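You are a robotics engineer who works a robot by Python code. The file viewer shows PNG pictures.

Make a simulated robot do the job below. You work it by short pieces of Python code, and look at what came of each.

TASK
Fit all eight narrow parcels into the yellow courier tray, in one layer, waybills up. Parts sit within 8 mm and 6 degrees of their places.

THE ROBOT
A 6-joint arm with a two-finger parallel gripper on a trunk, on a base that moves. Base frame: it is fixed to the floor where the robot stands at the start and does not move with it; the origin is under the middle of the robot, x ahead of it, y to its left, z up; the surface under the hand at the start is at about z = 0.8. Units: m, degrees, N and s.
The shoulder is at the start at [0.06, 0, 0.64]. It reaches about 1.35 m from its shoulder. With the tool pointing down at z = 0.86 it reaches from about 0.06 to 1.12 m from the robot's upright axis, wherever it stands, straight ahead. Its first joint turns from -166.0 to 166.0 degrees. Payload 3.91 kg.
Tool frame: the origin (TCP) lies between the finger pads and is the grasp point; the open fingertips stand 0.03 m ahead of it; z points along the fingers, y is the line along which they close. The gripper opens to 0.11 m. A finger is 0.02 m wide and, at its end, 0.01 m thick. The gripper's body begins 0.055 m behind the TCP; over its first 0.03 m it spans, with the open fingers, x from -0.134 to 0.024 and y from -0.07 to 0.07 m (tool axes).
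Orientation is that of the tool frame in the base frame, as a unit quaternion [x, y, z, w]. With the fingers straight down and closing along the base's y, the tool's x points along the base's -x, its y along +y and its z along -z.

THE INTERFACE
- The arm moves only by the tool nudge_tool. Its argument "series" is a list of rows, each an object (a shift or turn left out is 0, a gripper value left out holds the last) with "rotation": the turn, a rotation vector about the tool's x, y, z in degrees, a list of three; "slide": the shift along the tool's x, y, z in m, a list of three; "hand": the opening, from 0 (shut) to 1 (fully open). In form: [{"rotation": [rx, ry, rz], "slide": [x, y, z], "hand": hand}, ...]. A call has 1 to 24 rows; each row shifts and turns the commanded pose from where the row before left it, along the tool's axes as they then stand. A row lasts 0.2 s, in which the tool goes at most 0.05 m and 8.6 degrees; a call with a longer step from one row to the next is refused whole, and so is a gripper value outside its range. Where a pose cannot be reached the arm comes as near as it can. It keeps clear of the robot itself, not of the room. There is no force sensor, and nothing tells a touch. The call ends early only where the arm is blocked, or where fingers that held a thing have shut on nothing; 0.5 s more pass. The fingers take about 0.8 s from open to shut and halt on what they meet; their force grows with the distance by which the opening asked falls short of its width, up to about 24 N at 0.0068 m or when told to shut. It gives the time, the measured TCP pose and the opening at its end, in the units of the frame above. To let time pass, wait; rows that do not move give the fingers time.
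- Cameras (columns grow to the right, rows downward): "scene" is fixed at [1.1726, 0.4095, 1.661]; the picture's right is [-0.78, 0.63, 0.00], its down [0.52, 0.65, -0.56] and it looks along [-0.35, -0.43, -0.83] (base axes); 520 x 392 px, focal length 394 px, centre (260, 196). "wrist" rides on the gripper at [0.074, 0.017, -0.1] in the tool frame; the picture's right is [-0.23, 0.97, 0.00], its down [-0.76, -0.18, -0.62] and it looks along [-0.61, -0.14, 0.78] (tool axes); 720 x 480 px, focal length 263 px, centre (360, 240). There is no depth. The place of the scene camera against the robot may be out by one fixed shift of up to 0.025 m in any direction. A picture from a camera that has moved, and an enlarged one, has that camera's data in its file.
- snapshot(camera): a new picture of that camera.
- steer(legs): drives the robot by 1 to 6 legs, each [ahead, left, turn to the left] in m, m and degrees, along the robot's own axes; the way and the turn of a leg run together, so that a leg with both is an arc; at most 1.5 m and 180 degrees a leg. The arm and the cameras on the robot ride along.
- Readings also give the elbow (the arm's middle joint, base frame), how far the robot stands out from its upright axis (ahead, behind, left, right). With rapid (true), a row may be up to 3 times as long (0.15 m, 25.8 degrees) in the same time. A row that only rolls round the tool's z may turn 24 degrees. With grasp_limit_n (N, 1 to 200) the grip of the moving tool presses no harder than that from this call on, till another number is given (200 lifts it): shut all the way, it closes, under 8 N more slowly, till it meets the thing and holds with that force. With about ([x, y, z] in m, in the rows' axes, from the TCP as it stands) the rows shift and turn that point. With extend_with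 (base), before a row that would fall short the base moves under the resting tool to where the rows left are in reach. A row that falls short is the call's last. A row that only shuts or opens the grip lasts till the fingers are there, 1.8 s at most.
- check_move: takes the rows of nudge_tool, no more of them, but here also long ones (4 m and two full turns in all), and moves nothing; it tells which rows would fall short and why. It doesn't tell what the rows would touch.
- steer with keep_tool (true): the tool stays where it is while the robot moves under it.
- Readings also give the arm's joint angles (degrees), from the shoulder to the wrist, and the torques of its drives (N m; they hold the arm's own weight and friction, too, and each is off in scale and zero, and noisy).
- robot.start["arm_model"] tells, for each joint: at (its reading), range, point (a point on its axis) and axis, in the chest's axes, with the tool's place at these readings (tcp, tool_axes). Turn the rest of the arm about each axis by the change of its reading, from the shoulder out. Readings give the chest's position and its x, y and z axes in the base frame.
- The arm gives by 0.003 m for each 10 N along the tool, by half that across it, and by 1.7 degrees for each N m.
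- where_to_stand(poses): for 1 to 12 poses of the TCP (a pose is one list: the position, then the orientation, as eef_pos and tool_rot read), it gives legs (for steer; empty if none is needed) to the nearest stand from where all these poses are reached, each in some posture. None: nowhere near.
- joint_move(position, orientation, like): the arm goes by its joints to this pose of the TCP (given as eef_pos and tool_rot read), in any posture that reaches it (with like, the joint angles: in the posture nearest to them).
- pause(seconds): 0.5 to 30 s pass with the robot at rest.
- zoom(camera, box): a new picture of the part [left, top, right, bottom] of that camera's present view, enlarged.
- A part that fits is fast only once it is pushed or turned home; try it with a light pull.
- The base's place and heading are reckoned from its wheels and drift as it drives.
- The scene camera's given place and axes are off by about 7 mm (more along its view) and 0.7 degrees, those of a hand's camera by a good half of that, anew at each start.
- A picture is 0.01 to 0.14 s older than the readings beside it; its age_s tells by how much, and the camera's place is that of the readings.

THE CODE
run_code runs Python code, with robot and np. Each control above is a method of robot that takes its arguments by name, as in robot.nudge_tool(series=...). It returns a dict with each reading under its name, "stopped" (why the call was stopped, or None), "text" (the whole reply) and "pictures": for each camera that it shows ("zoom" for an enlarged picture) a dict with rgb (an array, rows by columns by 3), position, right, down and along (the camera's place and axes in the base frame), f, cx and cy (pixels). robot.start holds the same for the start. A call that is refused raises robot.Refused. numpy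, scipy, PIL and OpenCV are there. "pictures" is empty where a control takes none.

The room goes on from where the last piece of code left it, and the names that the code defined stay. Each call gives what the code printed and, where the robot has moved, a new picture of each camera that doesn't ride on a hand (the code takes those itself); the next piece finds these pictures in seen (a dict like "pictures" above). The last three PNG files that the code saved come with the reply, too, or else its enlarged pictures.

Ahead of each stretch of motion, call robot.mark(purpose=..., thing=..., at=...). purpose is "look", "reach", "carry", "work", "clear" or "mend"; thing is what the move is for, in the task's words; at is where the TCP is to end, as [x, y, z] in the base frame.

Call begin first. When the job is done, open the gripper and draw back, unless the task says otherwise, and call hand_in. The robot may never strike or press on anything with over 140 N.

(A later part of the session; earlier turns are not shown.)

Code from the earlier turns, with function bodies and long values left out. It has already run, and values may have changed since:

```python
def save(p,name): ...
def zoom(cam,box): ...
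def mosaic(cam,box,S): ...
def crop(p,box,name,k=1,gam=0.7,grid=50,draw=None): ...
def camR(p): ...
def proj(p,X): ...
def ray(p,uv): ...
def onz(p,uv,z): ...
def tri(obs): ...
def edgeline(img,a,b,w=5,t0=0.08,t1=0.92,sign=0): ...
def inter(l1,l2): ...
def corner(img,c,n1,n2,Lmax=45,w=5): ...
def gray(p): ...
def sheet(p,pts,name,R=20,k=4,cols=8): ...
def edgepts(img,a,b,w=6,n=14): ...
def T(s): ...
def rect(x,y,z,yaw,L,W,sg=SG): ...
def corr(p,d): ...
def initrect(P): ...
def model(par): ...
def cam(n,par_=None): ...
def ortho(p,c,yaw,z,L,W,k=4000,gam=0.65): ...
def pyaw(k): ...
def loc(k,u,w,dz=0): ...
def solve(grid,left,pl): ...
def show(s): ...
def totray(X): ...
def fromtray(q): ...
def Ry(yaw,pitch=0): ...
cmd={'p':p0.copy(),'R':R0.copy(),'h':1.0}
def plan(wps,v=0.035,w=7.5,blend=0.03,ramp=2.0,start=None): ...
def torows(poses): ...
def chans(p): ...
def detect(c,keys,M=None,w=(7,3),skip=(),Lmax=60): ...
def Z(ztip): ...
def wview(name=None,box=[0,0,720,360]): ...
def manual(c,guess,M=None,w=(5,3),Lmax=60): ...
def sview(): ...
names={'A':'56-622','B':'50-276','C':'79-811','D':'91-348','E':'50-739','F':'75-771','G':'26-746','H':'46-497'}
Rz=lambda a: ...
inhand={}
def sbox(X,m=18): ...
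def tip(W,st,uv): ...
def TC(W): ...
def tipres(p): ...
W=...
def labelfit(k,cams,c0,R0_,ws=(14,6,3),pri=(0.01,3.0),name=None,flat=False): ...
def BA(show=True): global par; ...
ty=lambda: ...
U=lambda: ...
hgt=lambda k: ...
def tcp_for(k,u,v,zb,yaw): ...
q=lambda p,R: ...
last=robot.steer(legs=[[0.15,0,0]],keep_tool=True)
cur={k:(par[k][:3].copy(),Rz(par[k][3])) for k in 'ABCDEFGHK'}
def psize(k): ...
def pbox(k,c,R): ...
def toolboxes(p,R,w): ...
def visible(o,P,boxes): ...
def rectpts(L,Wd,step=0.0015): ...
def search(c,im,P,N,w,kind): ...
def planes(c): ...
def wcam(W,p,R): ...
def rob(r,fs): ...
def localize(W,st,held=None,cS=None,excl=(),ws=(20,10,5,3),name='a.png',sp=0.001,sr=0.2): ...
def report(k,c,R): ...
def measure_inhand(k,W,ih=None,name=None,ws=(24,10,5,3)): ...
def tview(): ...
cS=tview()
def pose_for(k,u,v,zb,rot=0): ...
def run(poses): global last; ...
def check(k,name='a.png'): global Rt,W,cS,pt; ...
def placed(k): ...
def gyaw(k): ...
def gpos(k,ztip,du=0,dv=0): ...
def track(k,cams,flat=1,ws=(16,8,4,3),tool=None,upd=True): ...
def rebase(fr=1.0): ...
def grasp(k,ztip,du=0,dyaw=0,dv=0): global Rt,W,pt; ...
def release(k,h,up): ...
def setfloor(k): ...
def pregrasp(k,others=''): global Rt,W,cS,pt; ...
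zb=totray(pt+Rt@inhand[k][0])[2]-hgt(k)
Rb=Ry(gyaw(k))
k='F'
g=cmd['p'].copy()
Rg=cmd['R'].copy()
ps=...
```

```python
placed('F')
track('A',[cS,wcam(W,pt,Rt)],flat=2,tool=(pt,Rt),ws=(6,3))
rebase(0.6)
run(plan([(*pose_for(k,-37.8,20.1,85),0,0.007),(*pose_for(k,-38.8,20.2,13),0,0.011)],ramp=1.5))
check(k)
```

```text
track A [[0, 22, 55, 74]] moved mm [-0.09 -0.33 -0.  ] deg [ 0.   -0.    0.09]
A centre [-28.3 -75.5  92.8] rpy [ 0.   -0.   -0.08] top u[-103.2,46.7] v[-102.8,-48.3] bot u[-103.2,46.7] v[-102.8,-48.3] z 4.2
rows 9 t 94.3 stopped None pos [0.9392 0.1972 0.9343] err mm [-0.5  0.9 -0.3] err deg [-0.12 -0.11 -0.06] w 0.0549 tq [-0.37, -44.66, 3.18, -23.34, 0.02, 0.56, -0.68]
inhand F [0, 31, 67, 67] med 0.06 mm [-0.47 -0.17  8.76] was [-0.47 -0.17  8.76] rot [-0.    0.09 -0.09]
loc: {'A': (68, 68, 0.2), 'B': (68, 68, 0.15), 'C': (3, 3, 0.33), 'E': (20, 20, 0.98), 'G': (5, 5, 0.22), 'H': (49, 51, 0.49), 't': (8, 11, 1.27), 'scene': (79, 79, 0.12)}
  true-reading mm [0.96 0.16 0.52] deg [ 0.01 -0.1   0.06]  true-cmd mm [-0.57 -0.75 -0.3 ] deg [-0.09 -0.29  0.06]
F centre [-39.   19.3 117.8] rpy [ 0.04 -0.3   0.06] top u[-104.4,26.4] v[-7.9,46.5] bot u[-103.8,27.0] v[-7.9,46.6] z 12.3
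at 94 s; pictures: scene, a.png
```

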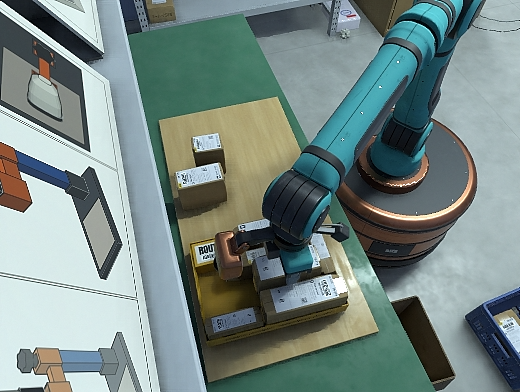

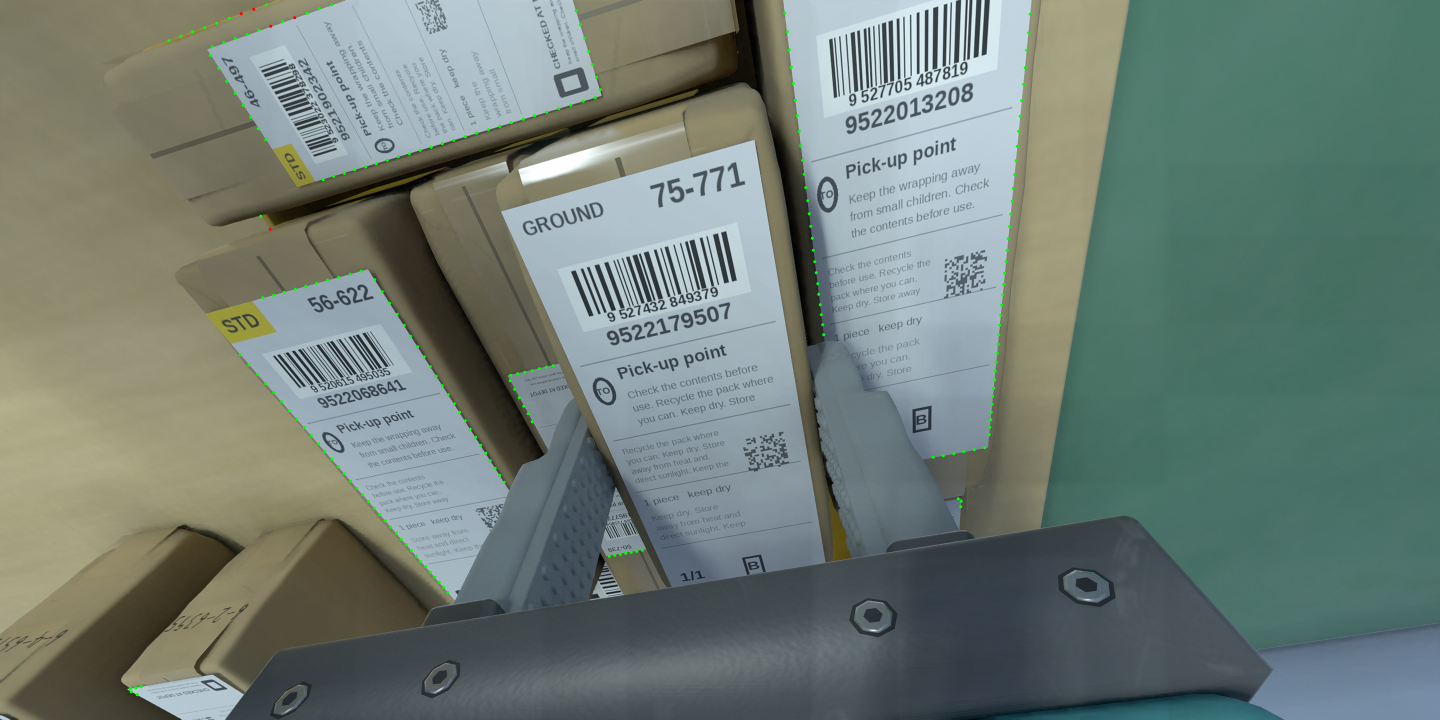

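```python
rebase(0.6)
run(plan([(*pose_for(k,-39.7,20.0,4.1),0,0.005)],ramp=1.0))
check(k,name=None)
zb=totray(pt+Rt@inhand[k][0])[2]-hgt(k); assert zb<5.8,zb
release('F',0.61,0.038)
k='G'; Rb=Ry(gyaw(k))
robot.mark(purpose='reach',thing='narrow parcel '+names[k],at=gpos(k,52).tolist())
run(plan([(fromtray([-15,-30,163]),cmd['R'],0.61),(gpos(k,130,-10,20),Rb,0.61),(gpos(k,118),Rb,0.61,0.02)]))
pregrasp('G','FAEBHC')
track('D',[cS,wcam(W,pt,Rt)],flat=2,tool=(pt,Rt))
```

```text
rows 3 t 95.2 stopped None pos [0.9381 0.1974 0.9252] err mm [-0.7  0.9 -0.5] err deg [0.08 0.31 0.06] w 0.0549 tq [-0.34, -43.8, 2.99, -23.0, 0.09, 0.66, -0.7]
inhand F [0, 31, 67, 67] med 0.05 mm [-0.47 -0.17  8.76] was [-0.47 -0.17  8.76] rot [-0.    0.09 -0.09]
loc: {'A': (67, 67, 0.19), 'B': (65, 65, 0.13), 'E': (23, 23, 1.18), 'G': (4, 4, 0.46), 'H': (52, 52, 0.49), 't': (0, 5, 1.84), 'scene': (92, 92, 0.2)}
  true-reading mm [1.22 0.19 1.2 ] deg [-0.04 -0.08 -0.01]  true-cmd mm [ 0.13 -0.23  0.17] deg [0.17 0.22 0.06]
F centre [-39.5  19.9 109.3] rpy [0.07 0.27 0.06] top u[-104.9,25.9] v[-7.4,47.1] bot u[-105.4,25.4] v[-7.3,47.2] z 3.9
rows 4 t 96.7 stopped None pos [0.9388 0.1967 0.9641] err mm [-0.1  0.4  0.2] err deg [-0.    0.2   0.02] w 0.0667 tq [-0.97, -42.36, 3.16, -22.32, 0.05, 0.79, -0.63]
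rows 12 t 100.2 stopped None pos [ 0.9495 -0.1029  0.9561] err mm [-0.6  0.2  0.3] err deg [ 0.11 -0.02 -0.03] w 0.0667 tq [-0.96, -41.9, 2.88, -21.8, 0.11, 0.72, -0.66]
loc: {'D': (63, 63, 0.21), 'G': (90, 90, 0.27), 'K': (80, 80, 0.2), 't': (33, 33, 0.18)}
  true-reading mm [1.14 0.59 0.36] deg [-0.05 -0.07  0.08]  true-cmd mm [-1.04 -0.36  0.25] deg [ 0.08 -0.1   0.12]
track G [[22, 31, 46, 18], [22, 31, 62, 66]] moved mm [-0.01  0.02 -0.  ] deg [ 0.   -0.    0.09]
G centre [  93.3 -248.3   96.9] rpy [0.   0.   1.07] top u[37.0,149.6] v[-276.5,-220.1] bot u[37.0,149.6] v[-276.5,-220.1] z -0.0
track F [[31, 26, 79, 78], [0, 0, 0, 0]] moved mm [-0.25 -0.04 -0.  ] deg [ 0.   -0.   -0.04]
F centre [-39.7  19.7 109.3] rpy [0.   0.   0.02] top u[-105.1,25.7] v[-7.5,46.9] bot u[-105.1,25.7] v[-7.5,46.9] z 4.2
track A [[31, 22, 84, 79], [0, 0, 0, 0]] moved mm [-0.12 -0.11 -0.  ] deg [ 0.   -0.    0.02]
A centre [-28.3 -75.7  92.8] rpy [ 0.   -0.   -0.06] top u[-103.3,46.6] v[-102.9,-48.4] bot u[-103.3,46.6] v[-102.9,-48.4] z 4.2
track E [[12, 14, 2, 55], [0, 0, 0, 0]] moved mm [0.01 0.04 0.  ] deg [ 0.    0.   -0.03]
E centre [-10.  -27.4  77.1] rpy [0.   0.   0.08] top u[-104.0,84.1] v[-45.1,-9.7] bot u[-104.0,84.1] v[-45.1,-9.7] z 4.2
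track B [[84, 84, 12, 31], [0, 0, 0, 0]] moved mm [ 0.   -0.01  0.  ] deg [-0.  0. -0.]
B centre [-58.7  77.4  84.8] rpy [ 0.    0.   89.99] top u[-143.2,25.8] v[50.2,104.5] bot u[-143.2,25.8] v[50.2,104.5] z 4.2
track H [[12, 15, 30, 55], [0, 0, 0, 0]] moved mm [ 0.01 -0.    0.  ] deg [-0.    0.   -0.02]
H centre [-124.5  -30.1   71.1] rpy [ -0.    -0.   -90.26] top u[-142.5,-106.6] v[-105.1,44.9] bot u[-142.5,-106.6] v[-105.1,44.9] z 4.2
track C [[18, 5, 55, 55], [0, 0, 0, 0]] moved mm [ 0.  0. -0.] deg [ 0. -0.  0.]
C centre [86.7 87.4 64.7] rpy [0.   0.   0.05] top u[30.9,142.5] v[69.8,105.1] bot u[30.9,142.5] v[69.8,105.1] z 4.2
track D [[0, 31, 19, 1], [22, 31, 38, 41]] moved mm [-0.02 -0.03 -0.  ] deg [0.   0.   0.05]
D centre [  58.4 -328.1  113. ] rpy [ 0.    0.   -2.44] top u[20.6,96.3] v[-356.8,-299.4] bot u[20.6,96.3] v[-356.8,-299.4] z -0.0
at 100 s; pictures: scene, a.png, b.png
```

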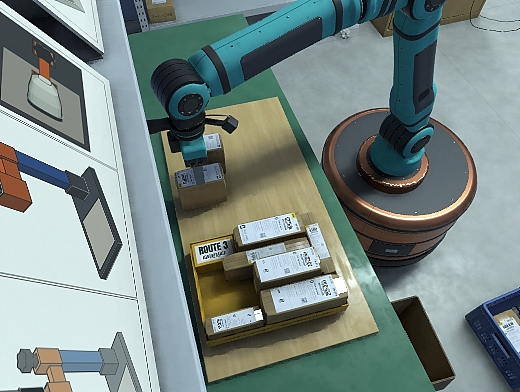

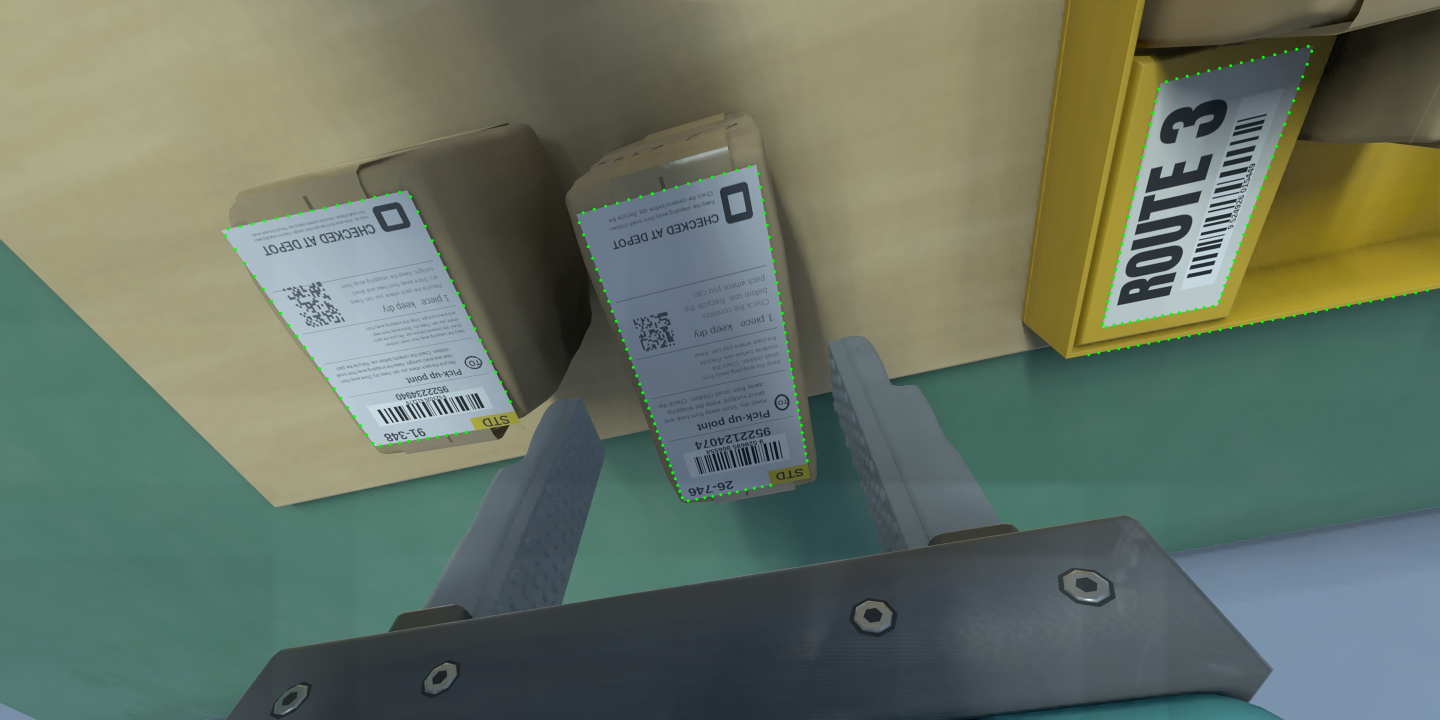

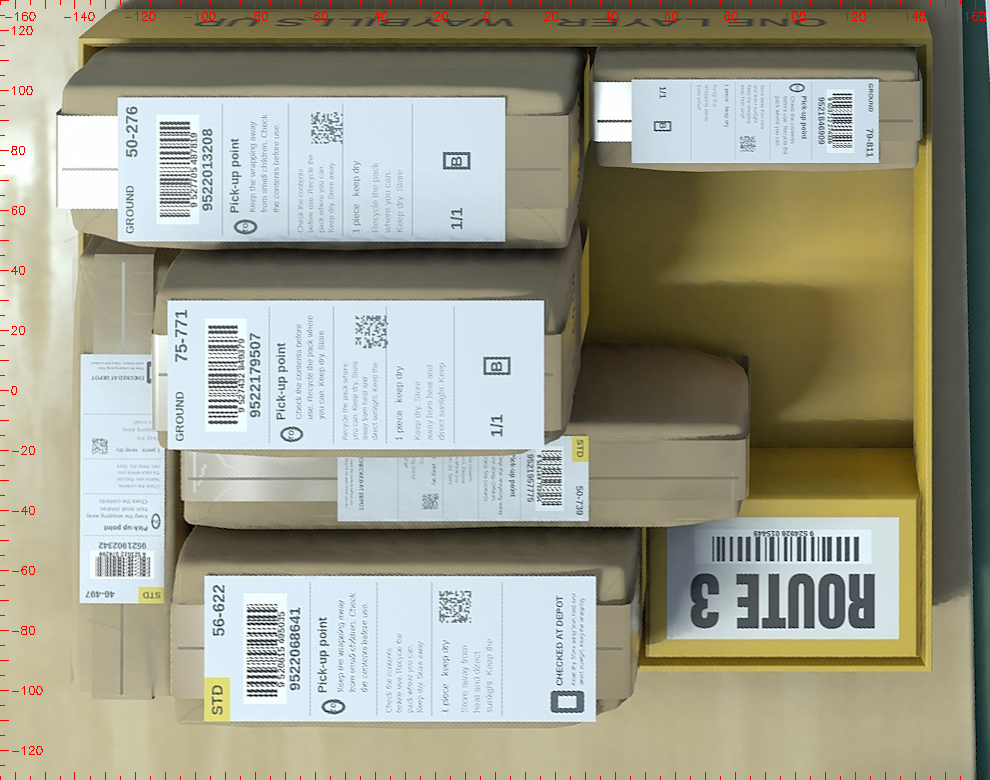

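```python
rebase(0.5)
grasp('G',54)
assert 0.050<last['width']<0.058
k='G'; g=cmd['p'].copy(); Rg=cmd['R'].copy()
def clearance(ps,k):
    s=psize(k); a=np.linspace(-.5,.5,13); G=np.stack(np.meshgrid(a,a,a),-1).reshape(-1,3); G=G[np.abs(G).max(1)>0.49]*s-[0,0,s[2]/2]
    out=[]
    for p,R,h in ps:
        P=p+(inhand[k][0]+G@inhand[k][1].T)@R.T; best=(1e9,'')
        for j in cur:
            if j in(k,'K'): continue
            sj=psize(j); q=np.abs((P-cur[j][0])@cur[j][1]+[0,0,sj[2]/2])-sj/2
            best=min(best,(round(float(np.linalg.norm(q.clip(0),axis=1).min()*1000)),j))
        out.append(best)
    print(out)
robot.mark(purpose='carry',thing='narrow parcel '+names[k],at=pose_for(k,115.3,10.8,4.2,-90)[0].tolist())
ps=plan([(g+[0,0.002,0.025],Rg,0,0.02),(*pose_for(k,99,-205,75,-25),0,0.03),(*pose_for(k,108,-115,96,-65),0,0.03),(*pose_for(k,113.8,8,94,-90),0,0.03),(*pose_for(k,113.8,10.5,84,-90),0,0.012)])
print(np.round(totray(np.array([p[0] for p in ps]))).tolist()); clearance(ps,k)
print(robot.check_move(series=torows(ps))['text'])
```

```text
rows 7 t 102.7 stopped None pos [ 0.9487 -0.1025  0.8915] err mm [-1.4  0.6 -0.3] err deg [0.02 0.11 0.02] w 0.0548 tq [-1.13, -41.0, 3.16, -21.39, 0.28, 0.56, -0.59]
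inhand G [0, 31, 45, 45] med 0.06 mm [ -0.93  -0.25 -12.68] was [  0.     0.   -12.85] rot [ 0.   -0.07 -0.06]
loc: {'D': (50, 50, 0.2), 'K': (54, 54, 0.21), 't': (18, 18, 0.43)}
  true-reading mm [1.12 0.07 0.05] deg [-0.08 -0.18  0.09]  true-cmd mm [-0.89 -0.01  0.02] deg [-0.01 -0.06  0.05]
G centre [  93.4 -248.9   96.7] rpy [ 0.02 -0.12  1.06] top u[37.1,149.7] v[-277.1,-220.7] bot u[37.3,149.9] v[-277.1,-220.7] z -0.3
[[93.0, -248.0, 89.0], [93.0, -246.0, 102.0], [94.0, -239.0, 118.0], [95.0, -228.0, 132.0], [97.0, -216.0, 145.0], [98.0, -204.0, 156.0], [100.0, -189.0, 163.0], [102.0, -173.0, 166.0], [103.0, -157.0, 170.0], [105.0, -141.0, 174.0], [107.0, -125.0, 177.0], [108.0, -104.0, 180.0], [110.0, -78.0, 180.0], [111.0, -50.0, 179.0], [113.0, -22.0, 179.0], [114.0, 1.0, 176.0], [114.0, 11.0, 171.0], [114.0, 11.0, 168.0]]
[(24, 'D'), (27, 'D'), (36, 'D'), (46, 'D'), (55, 'D'), (55, 'A'), (40, 'A'), (32, 'A'), (24, 'A'), (11, 'A'), (9, 'A'), (15, 'A'), (18, 'E'), (18, 'E'), (17, 'E'), (15, 'E'), (10, 'E'), (7, 'E')]
every row is in reach
at 103 s; pictures: scene, b.png
```

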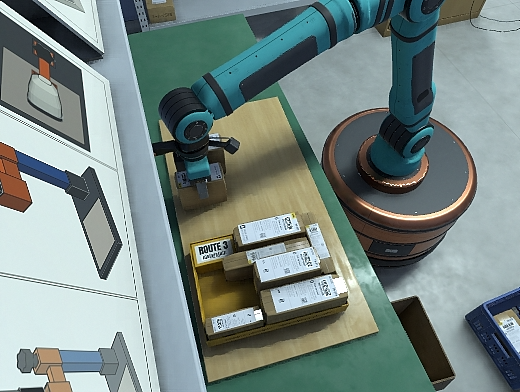

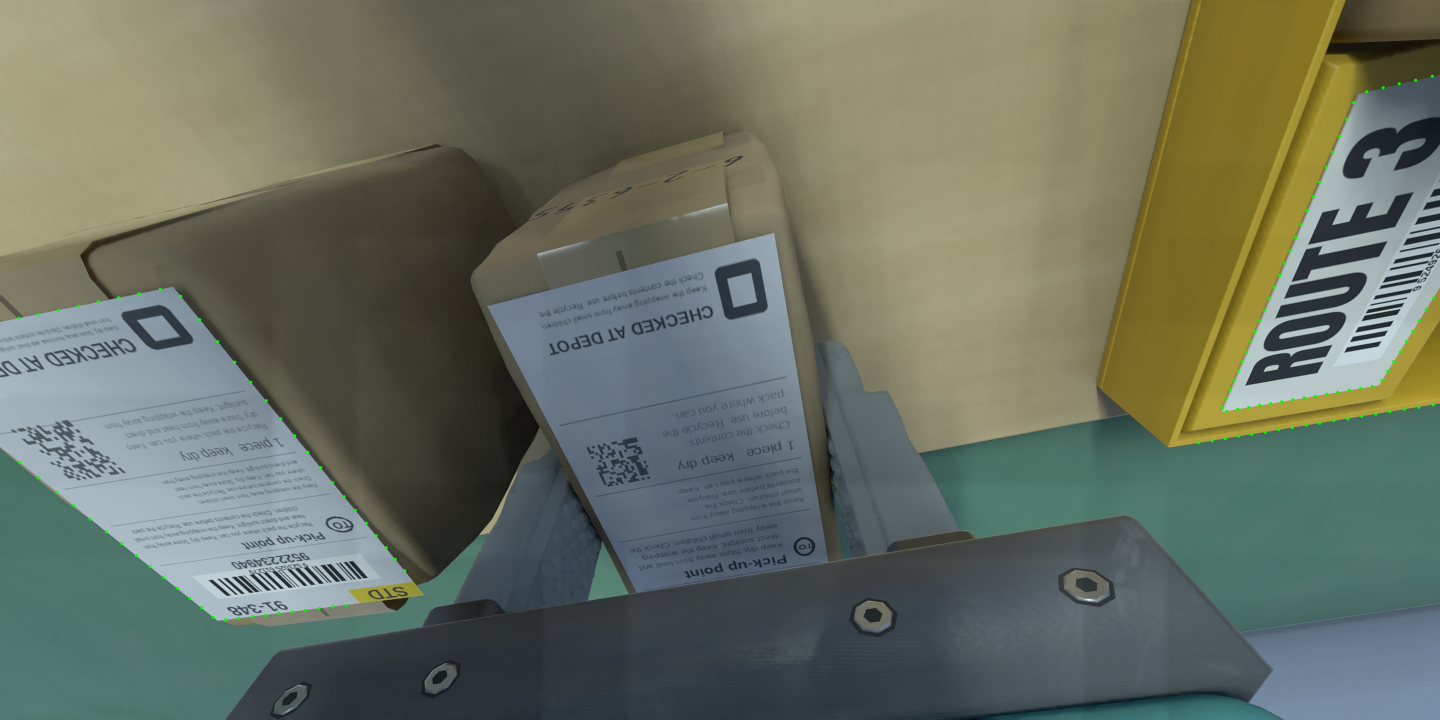

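```python
ps=plan([(g+[0,0.002,0.025],Rg,0,0.02),(*pose_for(k,102,-208,72,-32),0,0.03),(*pose_for(k,113,-125,96,-76),0,0.03),(*pose_for(k,113.8,8,94,-90),0,0.03),(*pose_for(k,113.8,10.0,84,-90),0,0.012)])
clearance(ps,k)
run(ps); check(k)
```

```text
[(24, 'D'), (27, 'D'), (35, 'D'), (43, 'D'), (49, 'D'), (54, 'D'), (53, 'A'), (45, 'A'), (39, 'A'), (28, 'A'), (16, 'A'), (21, 'A'), (25, 'E'), (18, 'E'), (18, 'E'), (17, 'E'), (15, 'E'), (10, 'E'), (7, 'E')]
rows 19 t 107.6 stopped None pos [1.0751 0.1258 0.9743] err mm [-0.5  1.1 -1.7] err deg [-0.28  0.15  0.13] w 0.0548 tq [-0.19, -55.3, 2.93, -22.23, -0.08, 1.03, -0.67]
inhand G [0, 31, 45, 45] med 0.07 mm [ -0.94  -0.24 -12.68] was [ -0.93  -0.25 -12.68] rot [ 0.01 -0.05 -0.06]
loc: {'A': (41, 41, 0.39), 'B': (95, 95, 0.16), 'C': (72, 72, 0.25), 'E': (28, 28, 0.25), 'F': (108, 108, 0.32), 'H': (25, 25, 0.24), 't': (50, 53, 1.06), 'scene': (83, 89, 0.35)}
  true-reading mm [2.38 1.42 0.72] deg [-0.01  0.1   0.01]  true-cmd mm [ 2.16  1.2  -1.43] deg [-0.28  0.18  0.2 ]
G centre [115.3  12.  179.4] rpy [ -0.04  -0.31 -89.8 ] top u[87.9,142.7] v[-43.9,68.0] bot u[87.9,142.6] v[-44.4,67.4] z 82.2
at 108 s; pictures: scene, a.png
```

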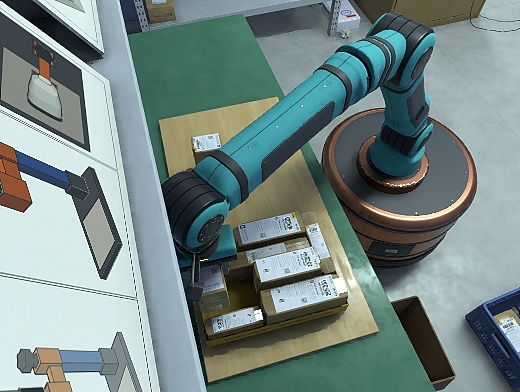

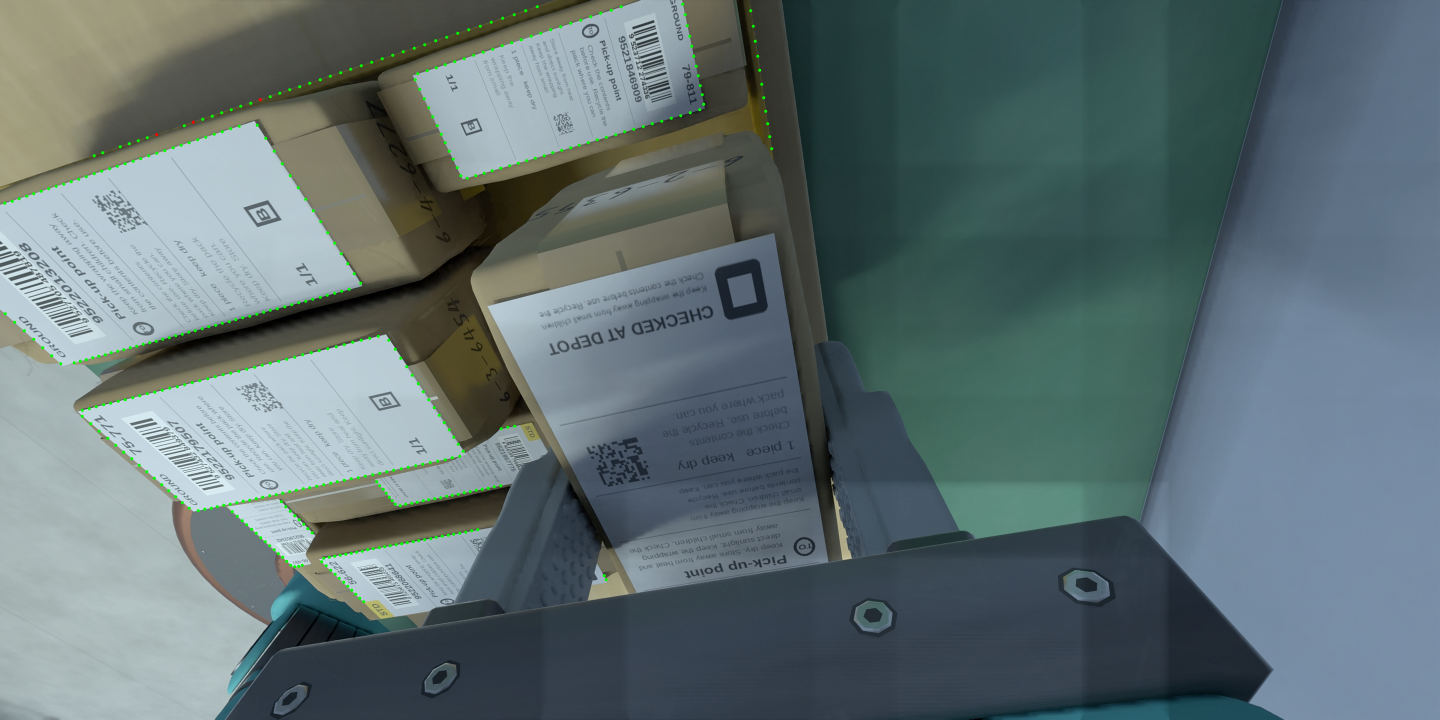

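```python
rebase(0.6)
run(plan([(*pose_for(k,114.2,11,74,-90),0,0.008),(*pose_for(k,114.1,11,13,-90),0,0.011)],ramp=1.5))
check(k)
```

```text
rows 9 t 110.0 stopped None pos [1.0748 0.1255 0.9056] err mm [-1.5 -0.   0.6] err deg [ 0.11 -0.02 -0.44] w 0.0548 tq [-0.7, -54.83, 3.05, -22.9, -0.01, 1.08, -0.62]
inhand G [0, 31, 45, 45] med 0.07 mm [ -0.94  -0.24 -12.68] was [ -0.94  -0.24 -12.68] rot [ 0.01 -0.06 -0.06]
loc: {'B': (34, 34, 0.21), 'C': (62, 62, 0.15), 'E': (19, 20, 0.88), 'F': (68, 72, 0.24), 'H': (4, 4, 0.51), 't': (38, 38, 0.46), 'scene': (80, 90, 0.34)}
  true-reading mm [2.37 1.17 0.68] deg [-0.1   0.08  0.11]  true-cmd mm [-0.01 -0.95  0.45] deg [-0.   -0.05 -0.29]
G centre [114.5  10.1 110.3] rpy [  0.04   0.01 -90.29] top u[87.0,141.9] v[-45.8,66.1] bot u[87.1,142.0] v[-45.8,66.1] z 13.4
at 110 s; pictures: scene, a.png
```

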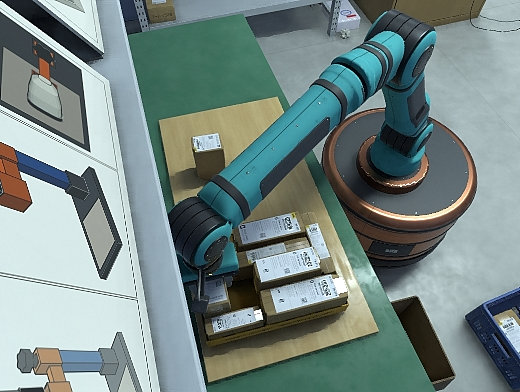

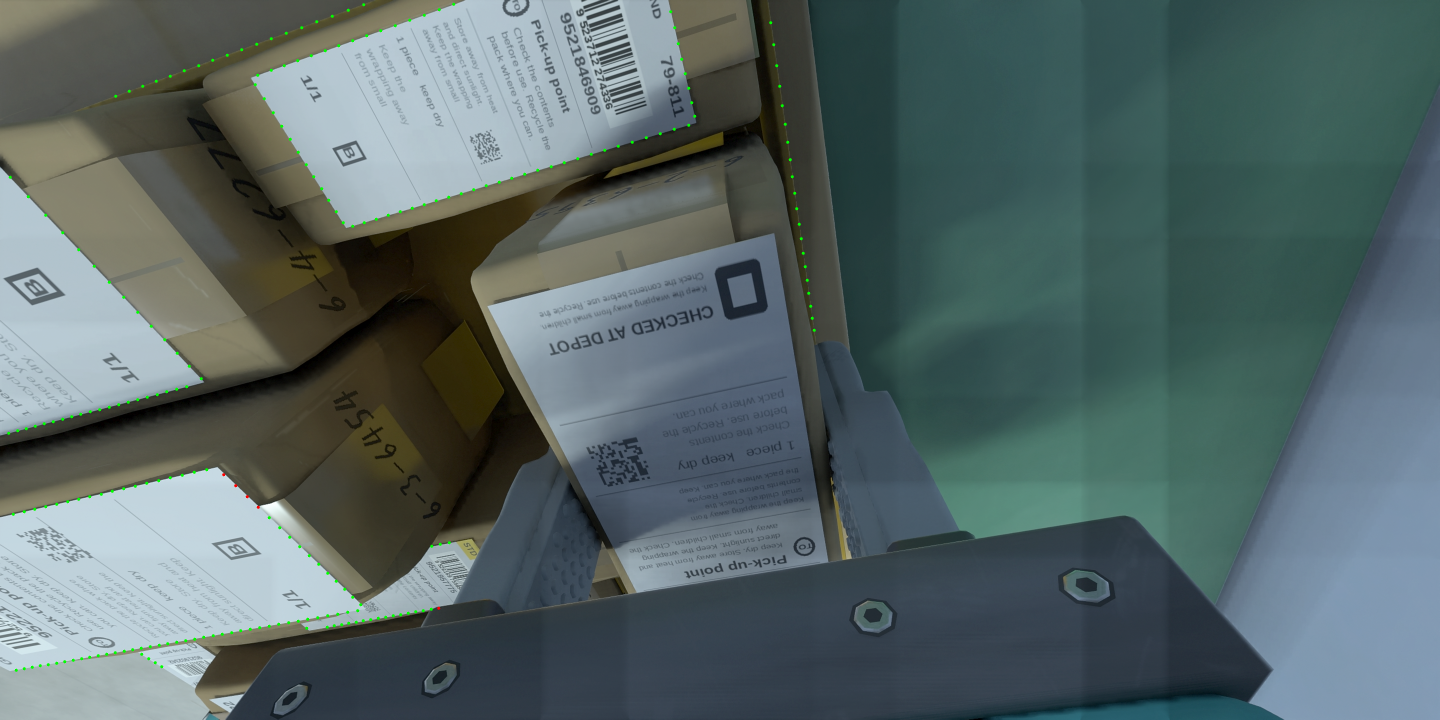

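```python
rebase(0.5)
run(plan([(*pose_for(k,115.5,10.1,4.1,-90),0,0.005)],ramp=1.0))
check(k,name=None)
zb=totray(pt+Rt@inhand[k][0])[2]-hgt(k); assert zb<5.8,zb
release('G',0.62,0.06)
k='D'; Rb=Ry(gyaw(k)-90)
robot.mark(purpose='reach',thing='narrow parcel '+names[k],at=gpos(k,80).tolist())
run(plan([(fromtray([104,-50,163]),cmd['R'],0.68),(gpos(k,135,0,15),Rb,0.85),(gpos(k,125),Rb,0.85,0.02)]))
pregrasp('D','GFAEBHC')
```

```text
rows 3 t 110.9 stopped None pos [1.076  0.1239 0.897 ] err mm [-1.2 -0.2  0.9] err deg [ 0.07 -0.18 -0.44] w 0.0548 tq [-0.8, -55.0, 3.06, -22.38, -0.01, 0.88, -0.66]
inhand G [0, 31, 45, 45] med 0.07 mm [ -0.94  -0.24 -12.68] was [ -0.94  -0.24 -12.68] rot [ 0.01 -0.06 -0.06]
loc: {'B': (26, 26, 0.13), 'C': (61, 61, 0.15), 'E': (3, 3, 0.89), 'F': (42, 45, 0.32), 't': (37, 37, 0.4), 'scene': (79, 90, 0.29)}
  true-reading mm [2.57 1.28 0.02] deg [-0.17  0.16  0.13]  true-cmd mm [0.14 0.05 0.28] deg [-0.03 -0.03 -0.3 ]
G centre [115.6  10.2 101.2] rpy [  0.04  -0.01 -90.3 ] top u[88.1,143.0] v[-45.8,66.2] bot u[88.2,143.1] v[-45.8,66.2] z 4.4
rows 5 t 112.6 stopped None pos [1.0748 0.1238 0.9568] err mm [-2.5 -0.4  0.4] err deg [0.05 0.09 0.28] w 0.0686 tq [-1.08, -53.87, 3.15, -22.14, 0.09, 1.06, -0.64]
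rows 13 t 116.3 stopped None pos [ 0.8846 -0.1617  0.9625] err mm [-0.9 -0.2 -0.3] err deg [-0.02  0.26  0.21] w 0.0939 tq [-0.91, -35.75, 3.3, -22.2, -0.11, 0.97, -0.62]
loc: {'D': (62, 62, 0.07)}
  true-reading mm [0.84 0.38 0.55] deg [ 0.02 -0.1   0.08]  true-cmd mm [-1.07 -0.78  0.45] deg [-0.03  0.07  0.26]
track D [[21, 29, 38, 9], [22, 30, 39, 36]] moved mm [-0. -0.  0.] deg [-0.   -0.    0.01]
D centre [  58.4 -328.1  113. ] rpy [-0.   -0.   -2.43] top u[20.6,96.3] v[-356.8,-299.4] bot u[20.6,96.3] v[-356.8,-299.4] z -0.0
track G [[22, 31, 62, 66], [0, 0, 0, 0]] moved mm [ 0.09  0.09 -0.  ] deg [ 0.   -0.    0.18]
G centre [115.6  10.3 101.1] rpy [ -0.     0.   -90.11] top u[88.4,142.9] v[-45.6,66.2] bot u[88.4,142.9] v[-45.6,66.2] z 4.2
track F [[31, 26, 79, 78], [0, 0, 0, 0]] moved mm [ 0.  0. -0.] deg [ 0. -0.  0.]
F centre [-39.7  19.7 109.3] rpy [0.   0.   0.03] top u[-105.1,25.7] v[-7.5,46.9] bot u[-105.1,25.7] v[-7.5,46.9] z 4.2
track A [[31, 22, 84, 79], [0, 0, 0, 0]] moved mm [ 0.  0. -0.] deg [ 0. -0. -0.]
A centre [-28.3 -75.7  92.8] rpy [ 0.   -0.   -0.06] top u[-103.3,46.6] v[-102.9,-48.4] bot u[-103.3,46.6] v[-102.9,-48.4] z 4.2
track E [[12, 14, 2, 55], [0, 0, 0, 0]] moved mm [0. 0. 0.] deg [ 0.  0. -0.]
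E centre [-10.  -27.4  77.1] rpy [0.   0.   0.08] top u[-104.0,84.1] v[-45.1,-9.7] bot u[-104.0,84.1] v[-45.1,-9.7] z 4.2
track B [[84, 84, 12, 31], [0, 0, 0, 0]] moved mm [0. 0. 0.] deg [ 0.  0. -0.]
B centre [-58.7  77.4  84.8] rpy [ 0.   -0.   89.99] top u[-143.2,25.8] v[50.2,104.5] bot u[-143.2,25.8] v[50.2,104.5] z 4.2
track H [[12, 15, 30, 55], [0, 0, 0, 0]] moved mm [0. 0. 0.] deg [-0.  0.  0.]
H centre [-124.5  -30.1   71.1] rpy [ -0.    -0.   -90.26] top u[-142.5,-106.6] v[-105.1,44.9] bot u[-142.5,-106.6] v[-105.1,44.9] z 4.2
track C [[18, 5, 55, 55], [0, 0, 0, 0]] moved mm [-0.  0. -0.] deg [ 0.   -0.   -0.01]
C centre [86.7 87.4 64.7] rpy [0.   0.   0.04] top u[30.9,142.5] v[69.8,105.1] bot u[30.9,142.5] v[69.8,105.1] z 4.2
at 116 s; pictures: scene, a.png, b.png
```

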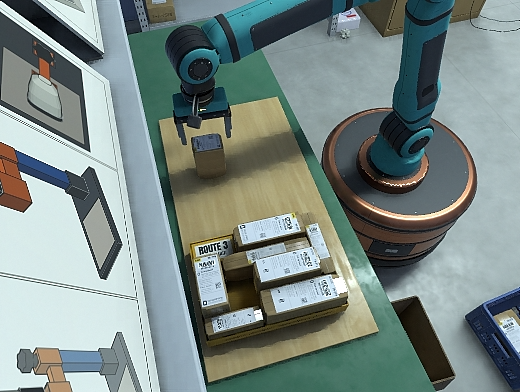

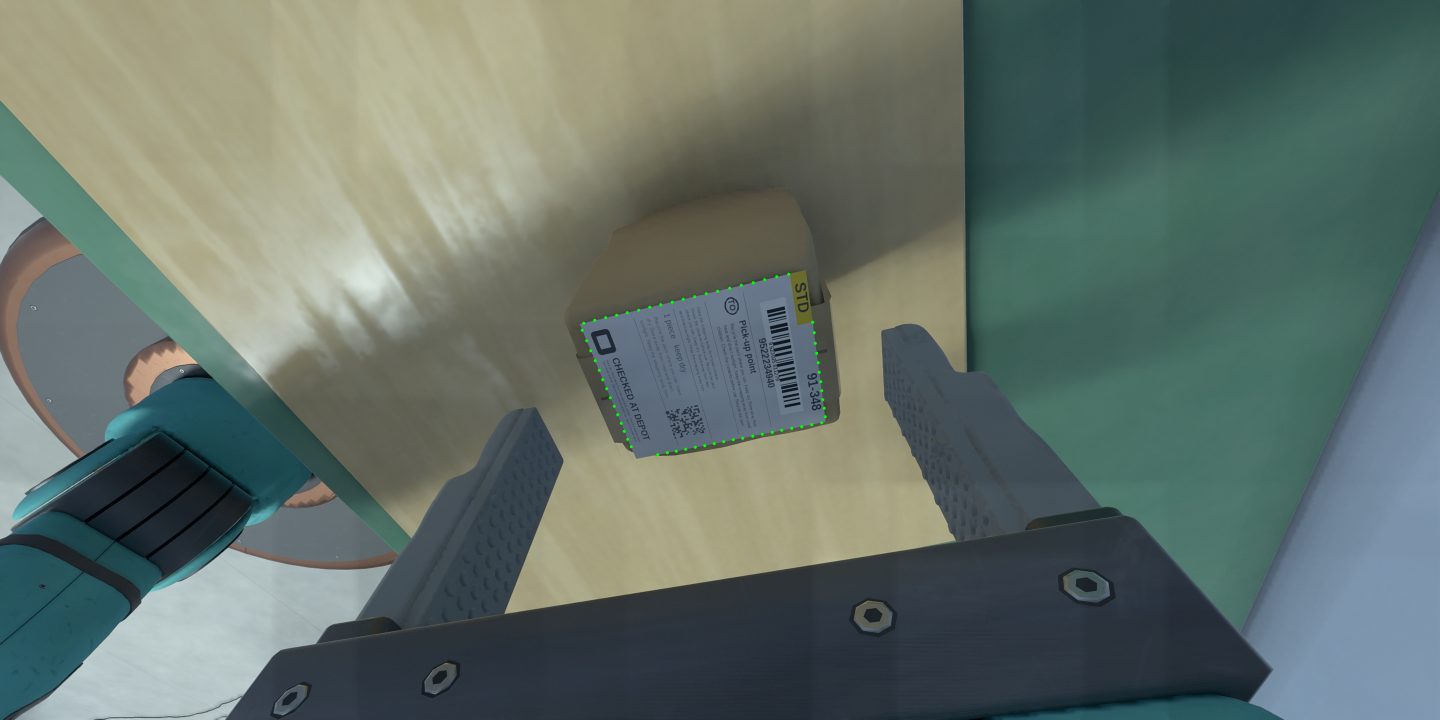

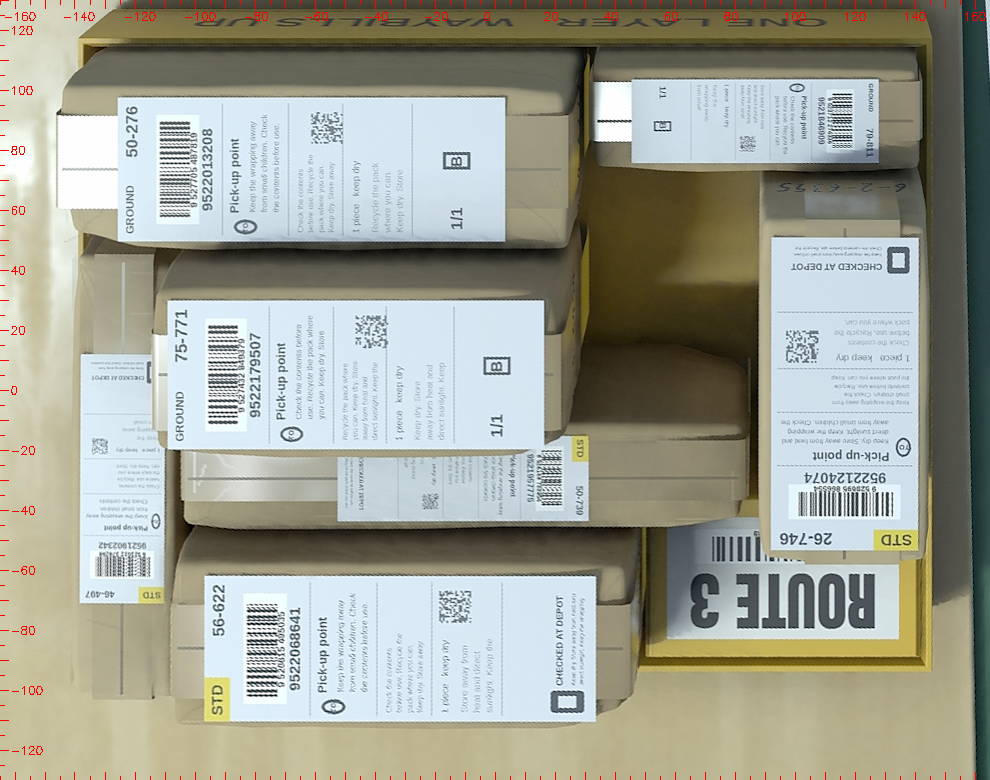

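```python
rebase(0.5)
grasp('D',80,0,-90)
assert 0.069<last['width']<0.078
k='D'; g=cmd['p'].copy(); Rg=cmd['R'].copy()
robot.mark(purpose='carry',thing='narrow parcel '+names[k],at=pose_for(k,57.1,30,4.2,90)[0].tolist())
ps=plan([(g+[0,0.002,0.025],Rg,0,0.02),(*pose_for(k,50,-185,124,48),0,0.032),(*pose_for(k,56,26,127,90),0,0.032),(*pose_for(k,56.3,28.5,116,90),0,0.012)])
print(np.round(totray(np.array([p[0] for p in ps]))).tolist()); clearance(ps,k)
print(robot.check_move(series=torows(ps))['text'])
```

```text
rows 6 t 118.5 stopped None pos [ 0.8856 -0.159   0.9169] err mm [ 0.1  2.5 -0.9] err deg [ 0.13  0.22 -0.11] w 0.0739 tq [-0.65, -37.55, 2.94, -22.63, -0.03, 0.94, -0.69]
inhand D [22, 28, 39, 32] med 0.07 mm [-1.02 -0.23 -3.39] was [ 0.    0.   -2.96] rot [ 0.02  0.02 -0.01]
loc: {}
  true-reading mm [1.6 1.2 0.3] deg [ 0.02 -0.1   0.1 ]  true-cmd mm [ 0.81  2.2  -0.12] deg [0.04 0.08 0.03]
D centre [  58.  -326.8  113.3] rpy [ 0.02  0.08 -2.42] top u[20.2,95.8] v[-355.5,-298.1] bot u[20.0,95.7] v[-355.4,-298.0] z 0.2
[[58.0, -328.0, 115.0], [58.0, -324.0, 129.0], [57.0, -311.0, 145.0], [56.0, -291.0, 159.0], [54.0, -271.0, 173.0], [53.0, -250.0, 188.0], [52.0, -230.0, 202.0], [51.0, -209.0, 216.0], [50.0, -187.0, 228.0], [50.0, -160.0, 234.0], [51.0, -130.0, 234.0], [52.0, -99.0, 235.0], [52.0, -68.0, 235.0], [53.0, -37.0, 236.0], [54.0, -6.0, 236.0], [55.0, 19.0, 234.0], [55.0, 28.0, 228.0], [55.0, 29.0, 226.0]]
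[(197, 'A'), (194, 'A'), (183, 'A'), (161, 'A'), (137, 'A'), (112, 'A'), (89, 'A'), (67, 'A'), (49, 'A'), (34, 'A'), (32, 'A'), (32, 'A'), (25, 'G'), (18, 'F'), (17, 'F'), (15, 'F'), (10, 'F'), (8, 'F')]
every row is in reach
at 119 s; pictures: scene, b.png
```

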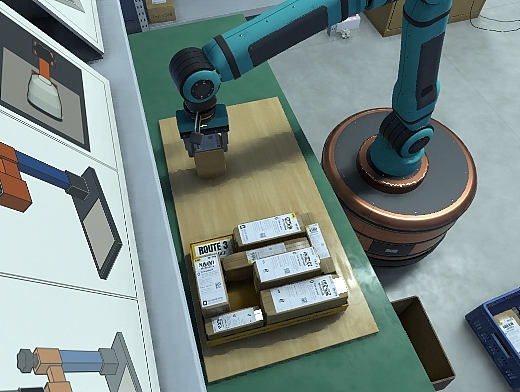

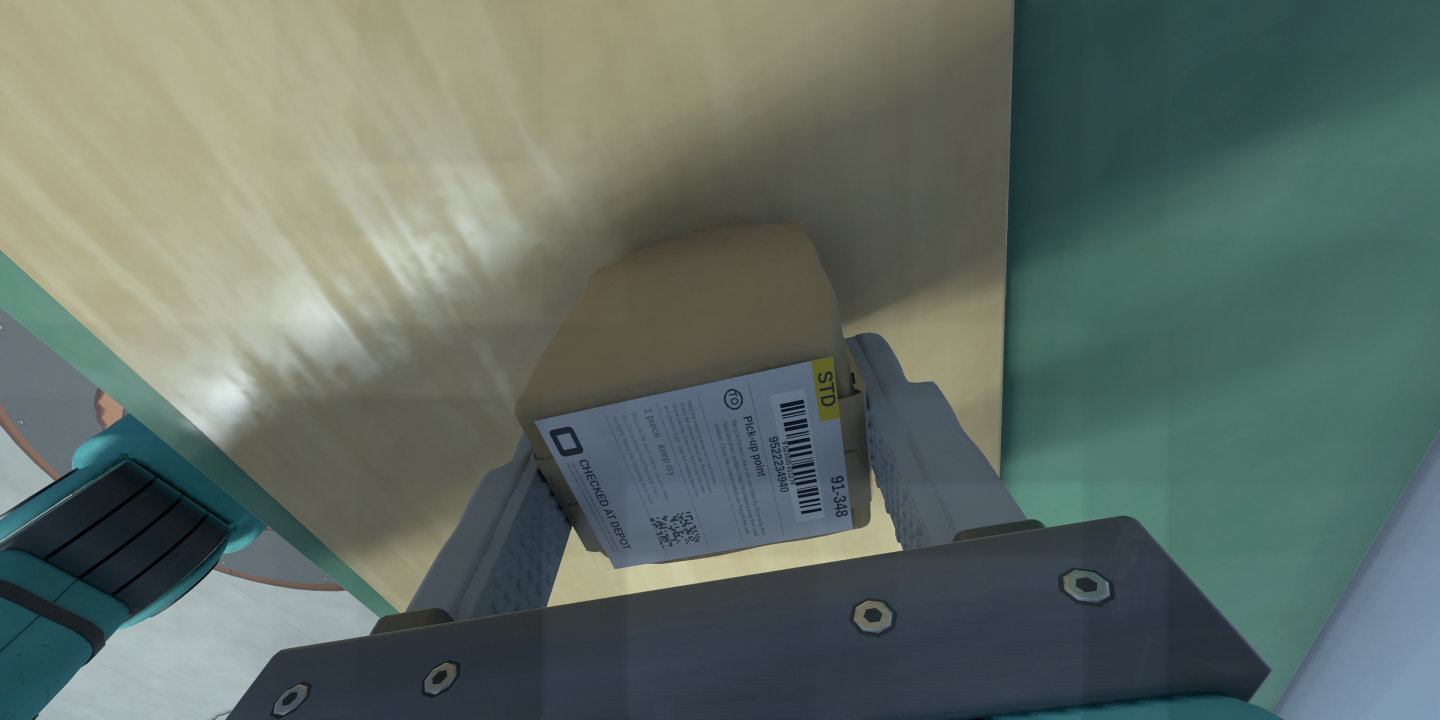

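```python
run(ps); check(k)
```

```text
rows 18 t 123.0 stopped None pos [1.0296 0.1671 1.033 ] err mm [ 0.3  2.  -0.4] err deg [0.02 0.01 0.02] w 0.0739 tq [-0.3, -52.08, 3.11, -22.24, 0.03, 0.77, -0.68]
inhand D [22, 28, 38, 39] med 0.06 mm [-1.   -0.23 -3.4 ] was [-1.02 -0.23 -3.39] rot [ 0.02  0.02 -0.02]
loc: {'A': (79, 79, 0.09), 'B': (33, 33, 0.14), 'C': (34, 34, 0.17), 'E': (39, 39, 0.24), 'F': (52, 52, 0.32), 'K': (19, 19, 0.14), 't': (28, 30, 0.4)}
  true-reading mm [1.58 1.02 1.12] deg [-0.03  0.07  0.03]  true-cmd mm [1.61 1.46 0.8 ] deg [0.03 0.17 0.09]
D centre [ 57.2  30.5 229.8] rpy [ 0.17  0.03 90.08] top u[29.9,84.4] v[-6.3,67.3] bot u[29.6,84.0] v[-6.3,67.2] z 116.7
at 123 s; pictures: scene, a.png
```

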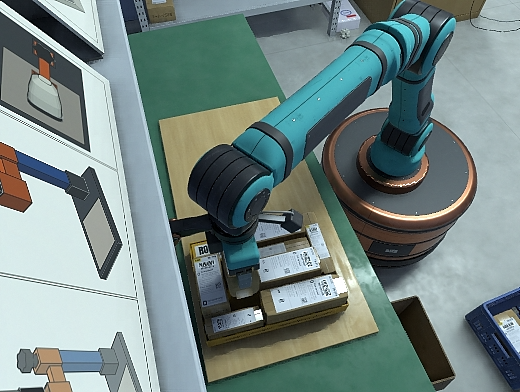

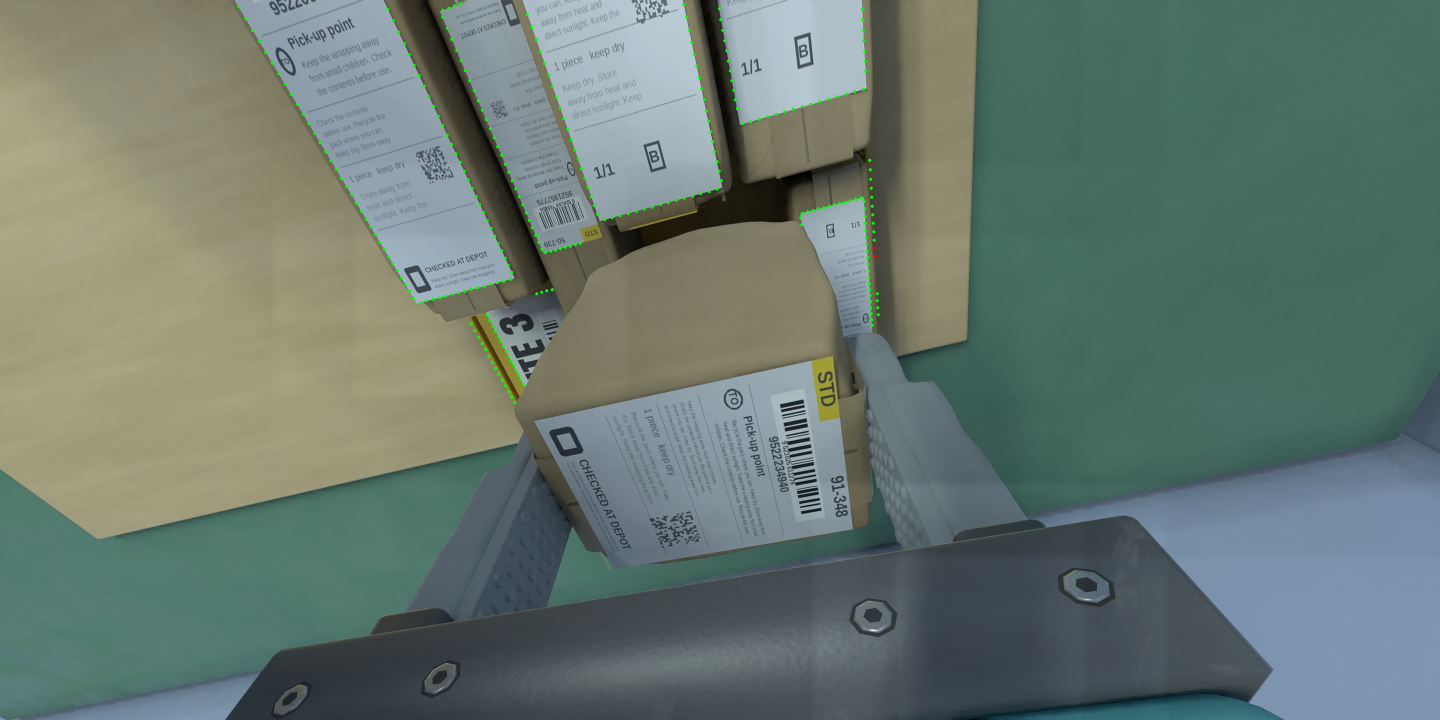

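```python
rebase(0.5)
run(plan([(*pose_for(k,57.2,30.3,14,90),0,0.012),(*pose_for(k,57.2,30.3,4.4,90),0,0.005)],ramp=1.5))
check(k)
```

```text
rows 12 t 125.7 stopped None pos [1.0309 0.1653 0.9224] err mm [ 0.  -1.1  0.6] err deg [0.03 0.01 0.01] w 0.0739 tq [-0.59, -51.31, 3.09, -22.6, 0.02, 0.6, -0.64]
inhand D [22, 28, 38, 38] med 0.07 mm [-1.   -0.23 -3.4 ] was [-1.   -0.23 -3.4 ] rot [ 0.02  0.01 -0.02]
loc: {'A': (62, 62, 0.32), 'B': (27, 27, 0.28), 'C': (31, 32, 0.1), 'E': (33, 33, 0.3), 'F': (30, 46, 1.45), 'G': (4, 4, 0.31), 'K': (12, 12, 0.42), 't': (11, 11, 0.1)}
  true-reading mm [1.52 1.3  0.03] deg [0.03 0.   0.06]  true-cmd mm [-0.14 -1.41 -0.13] deg [0.06 0.08 0.09]
D centre [ 57.7  29.  117.2] rpy [ 0.09 -0.02 90.09] top u[30.5,84.9] v[-7.8,65.7] bot u[30.3,84.7] v[-7.8,65.7] z 4.2
at 126 s; pictures: scene, a.png
```

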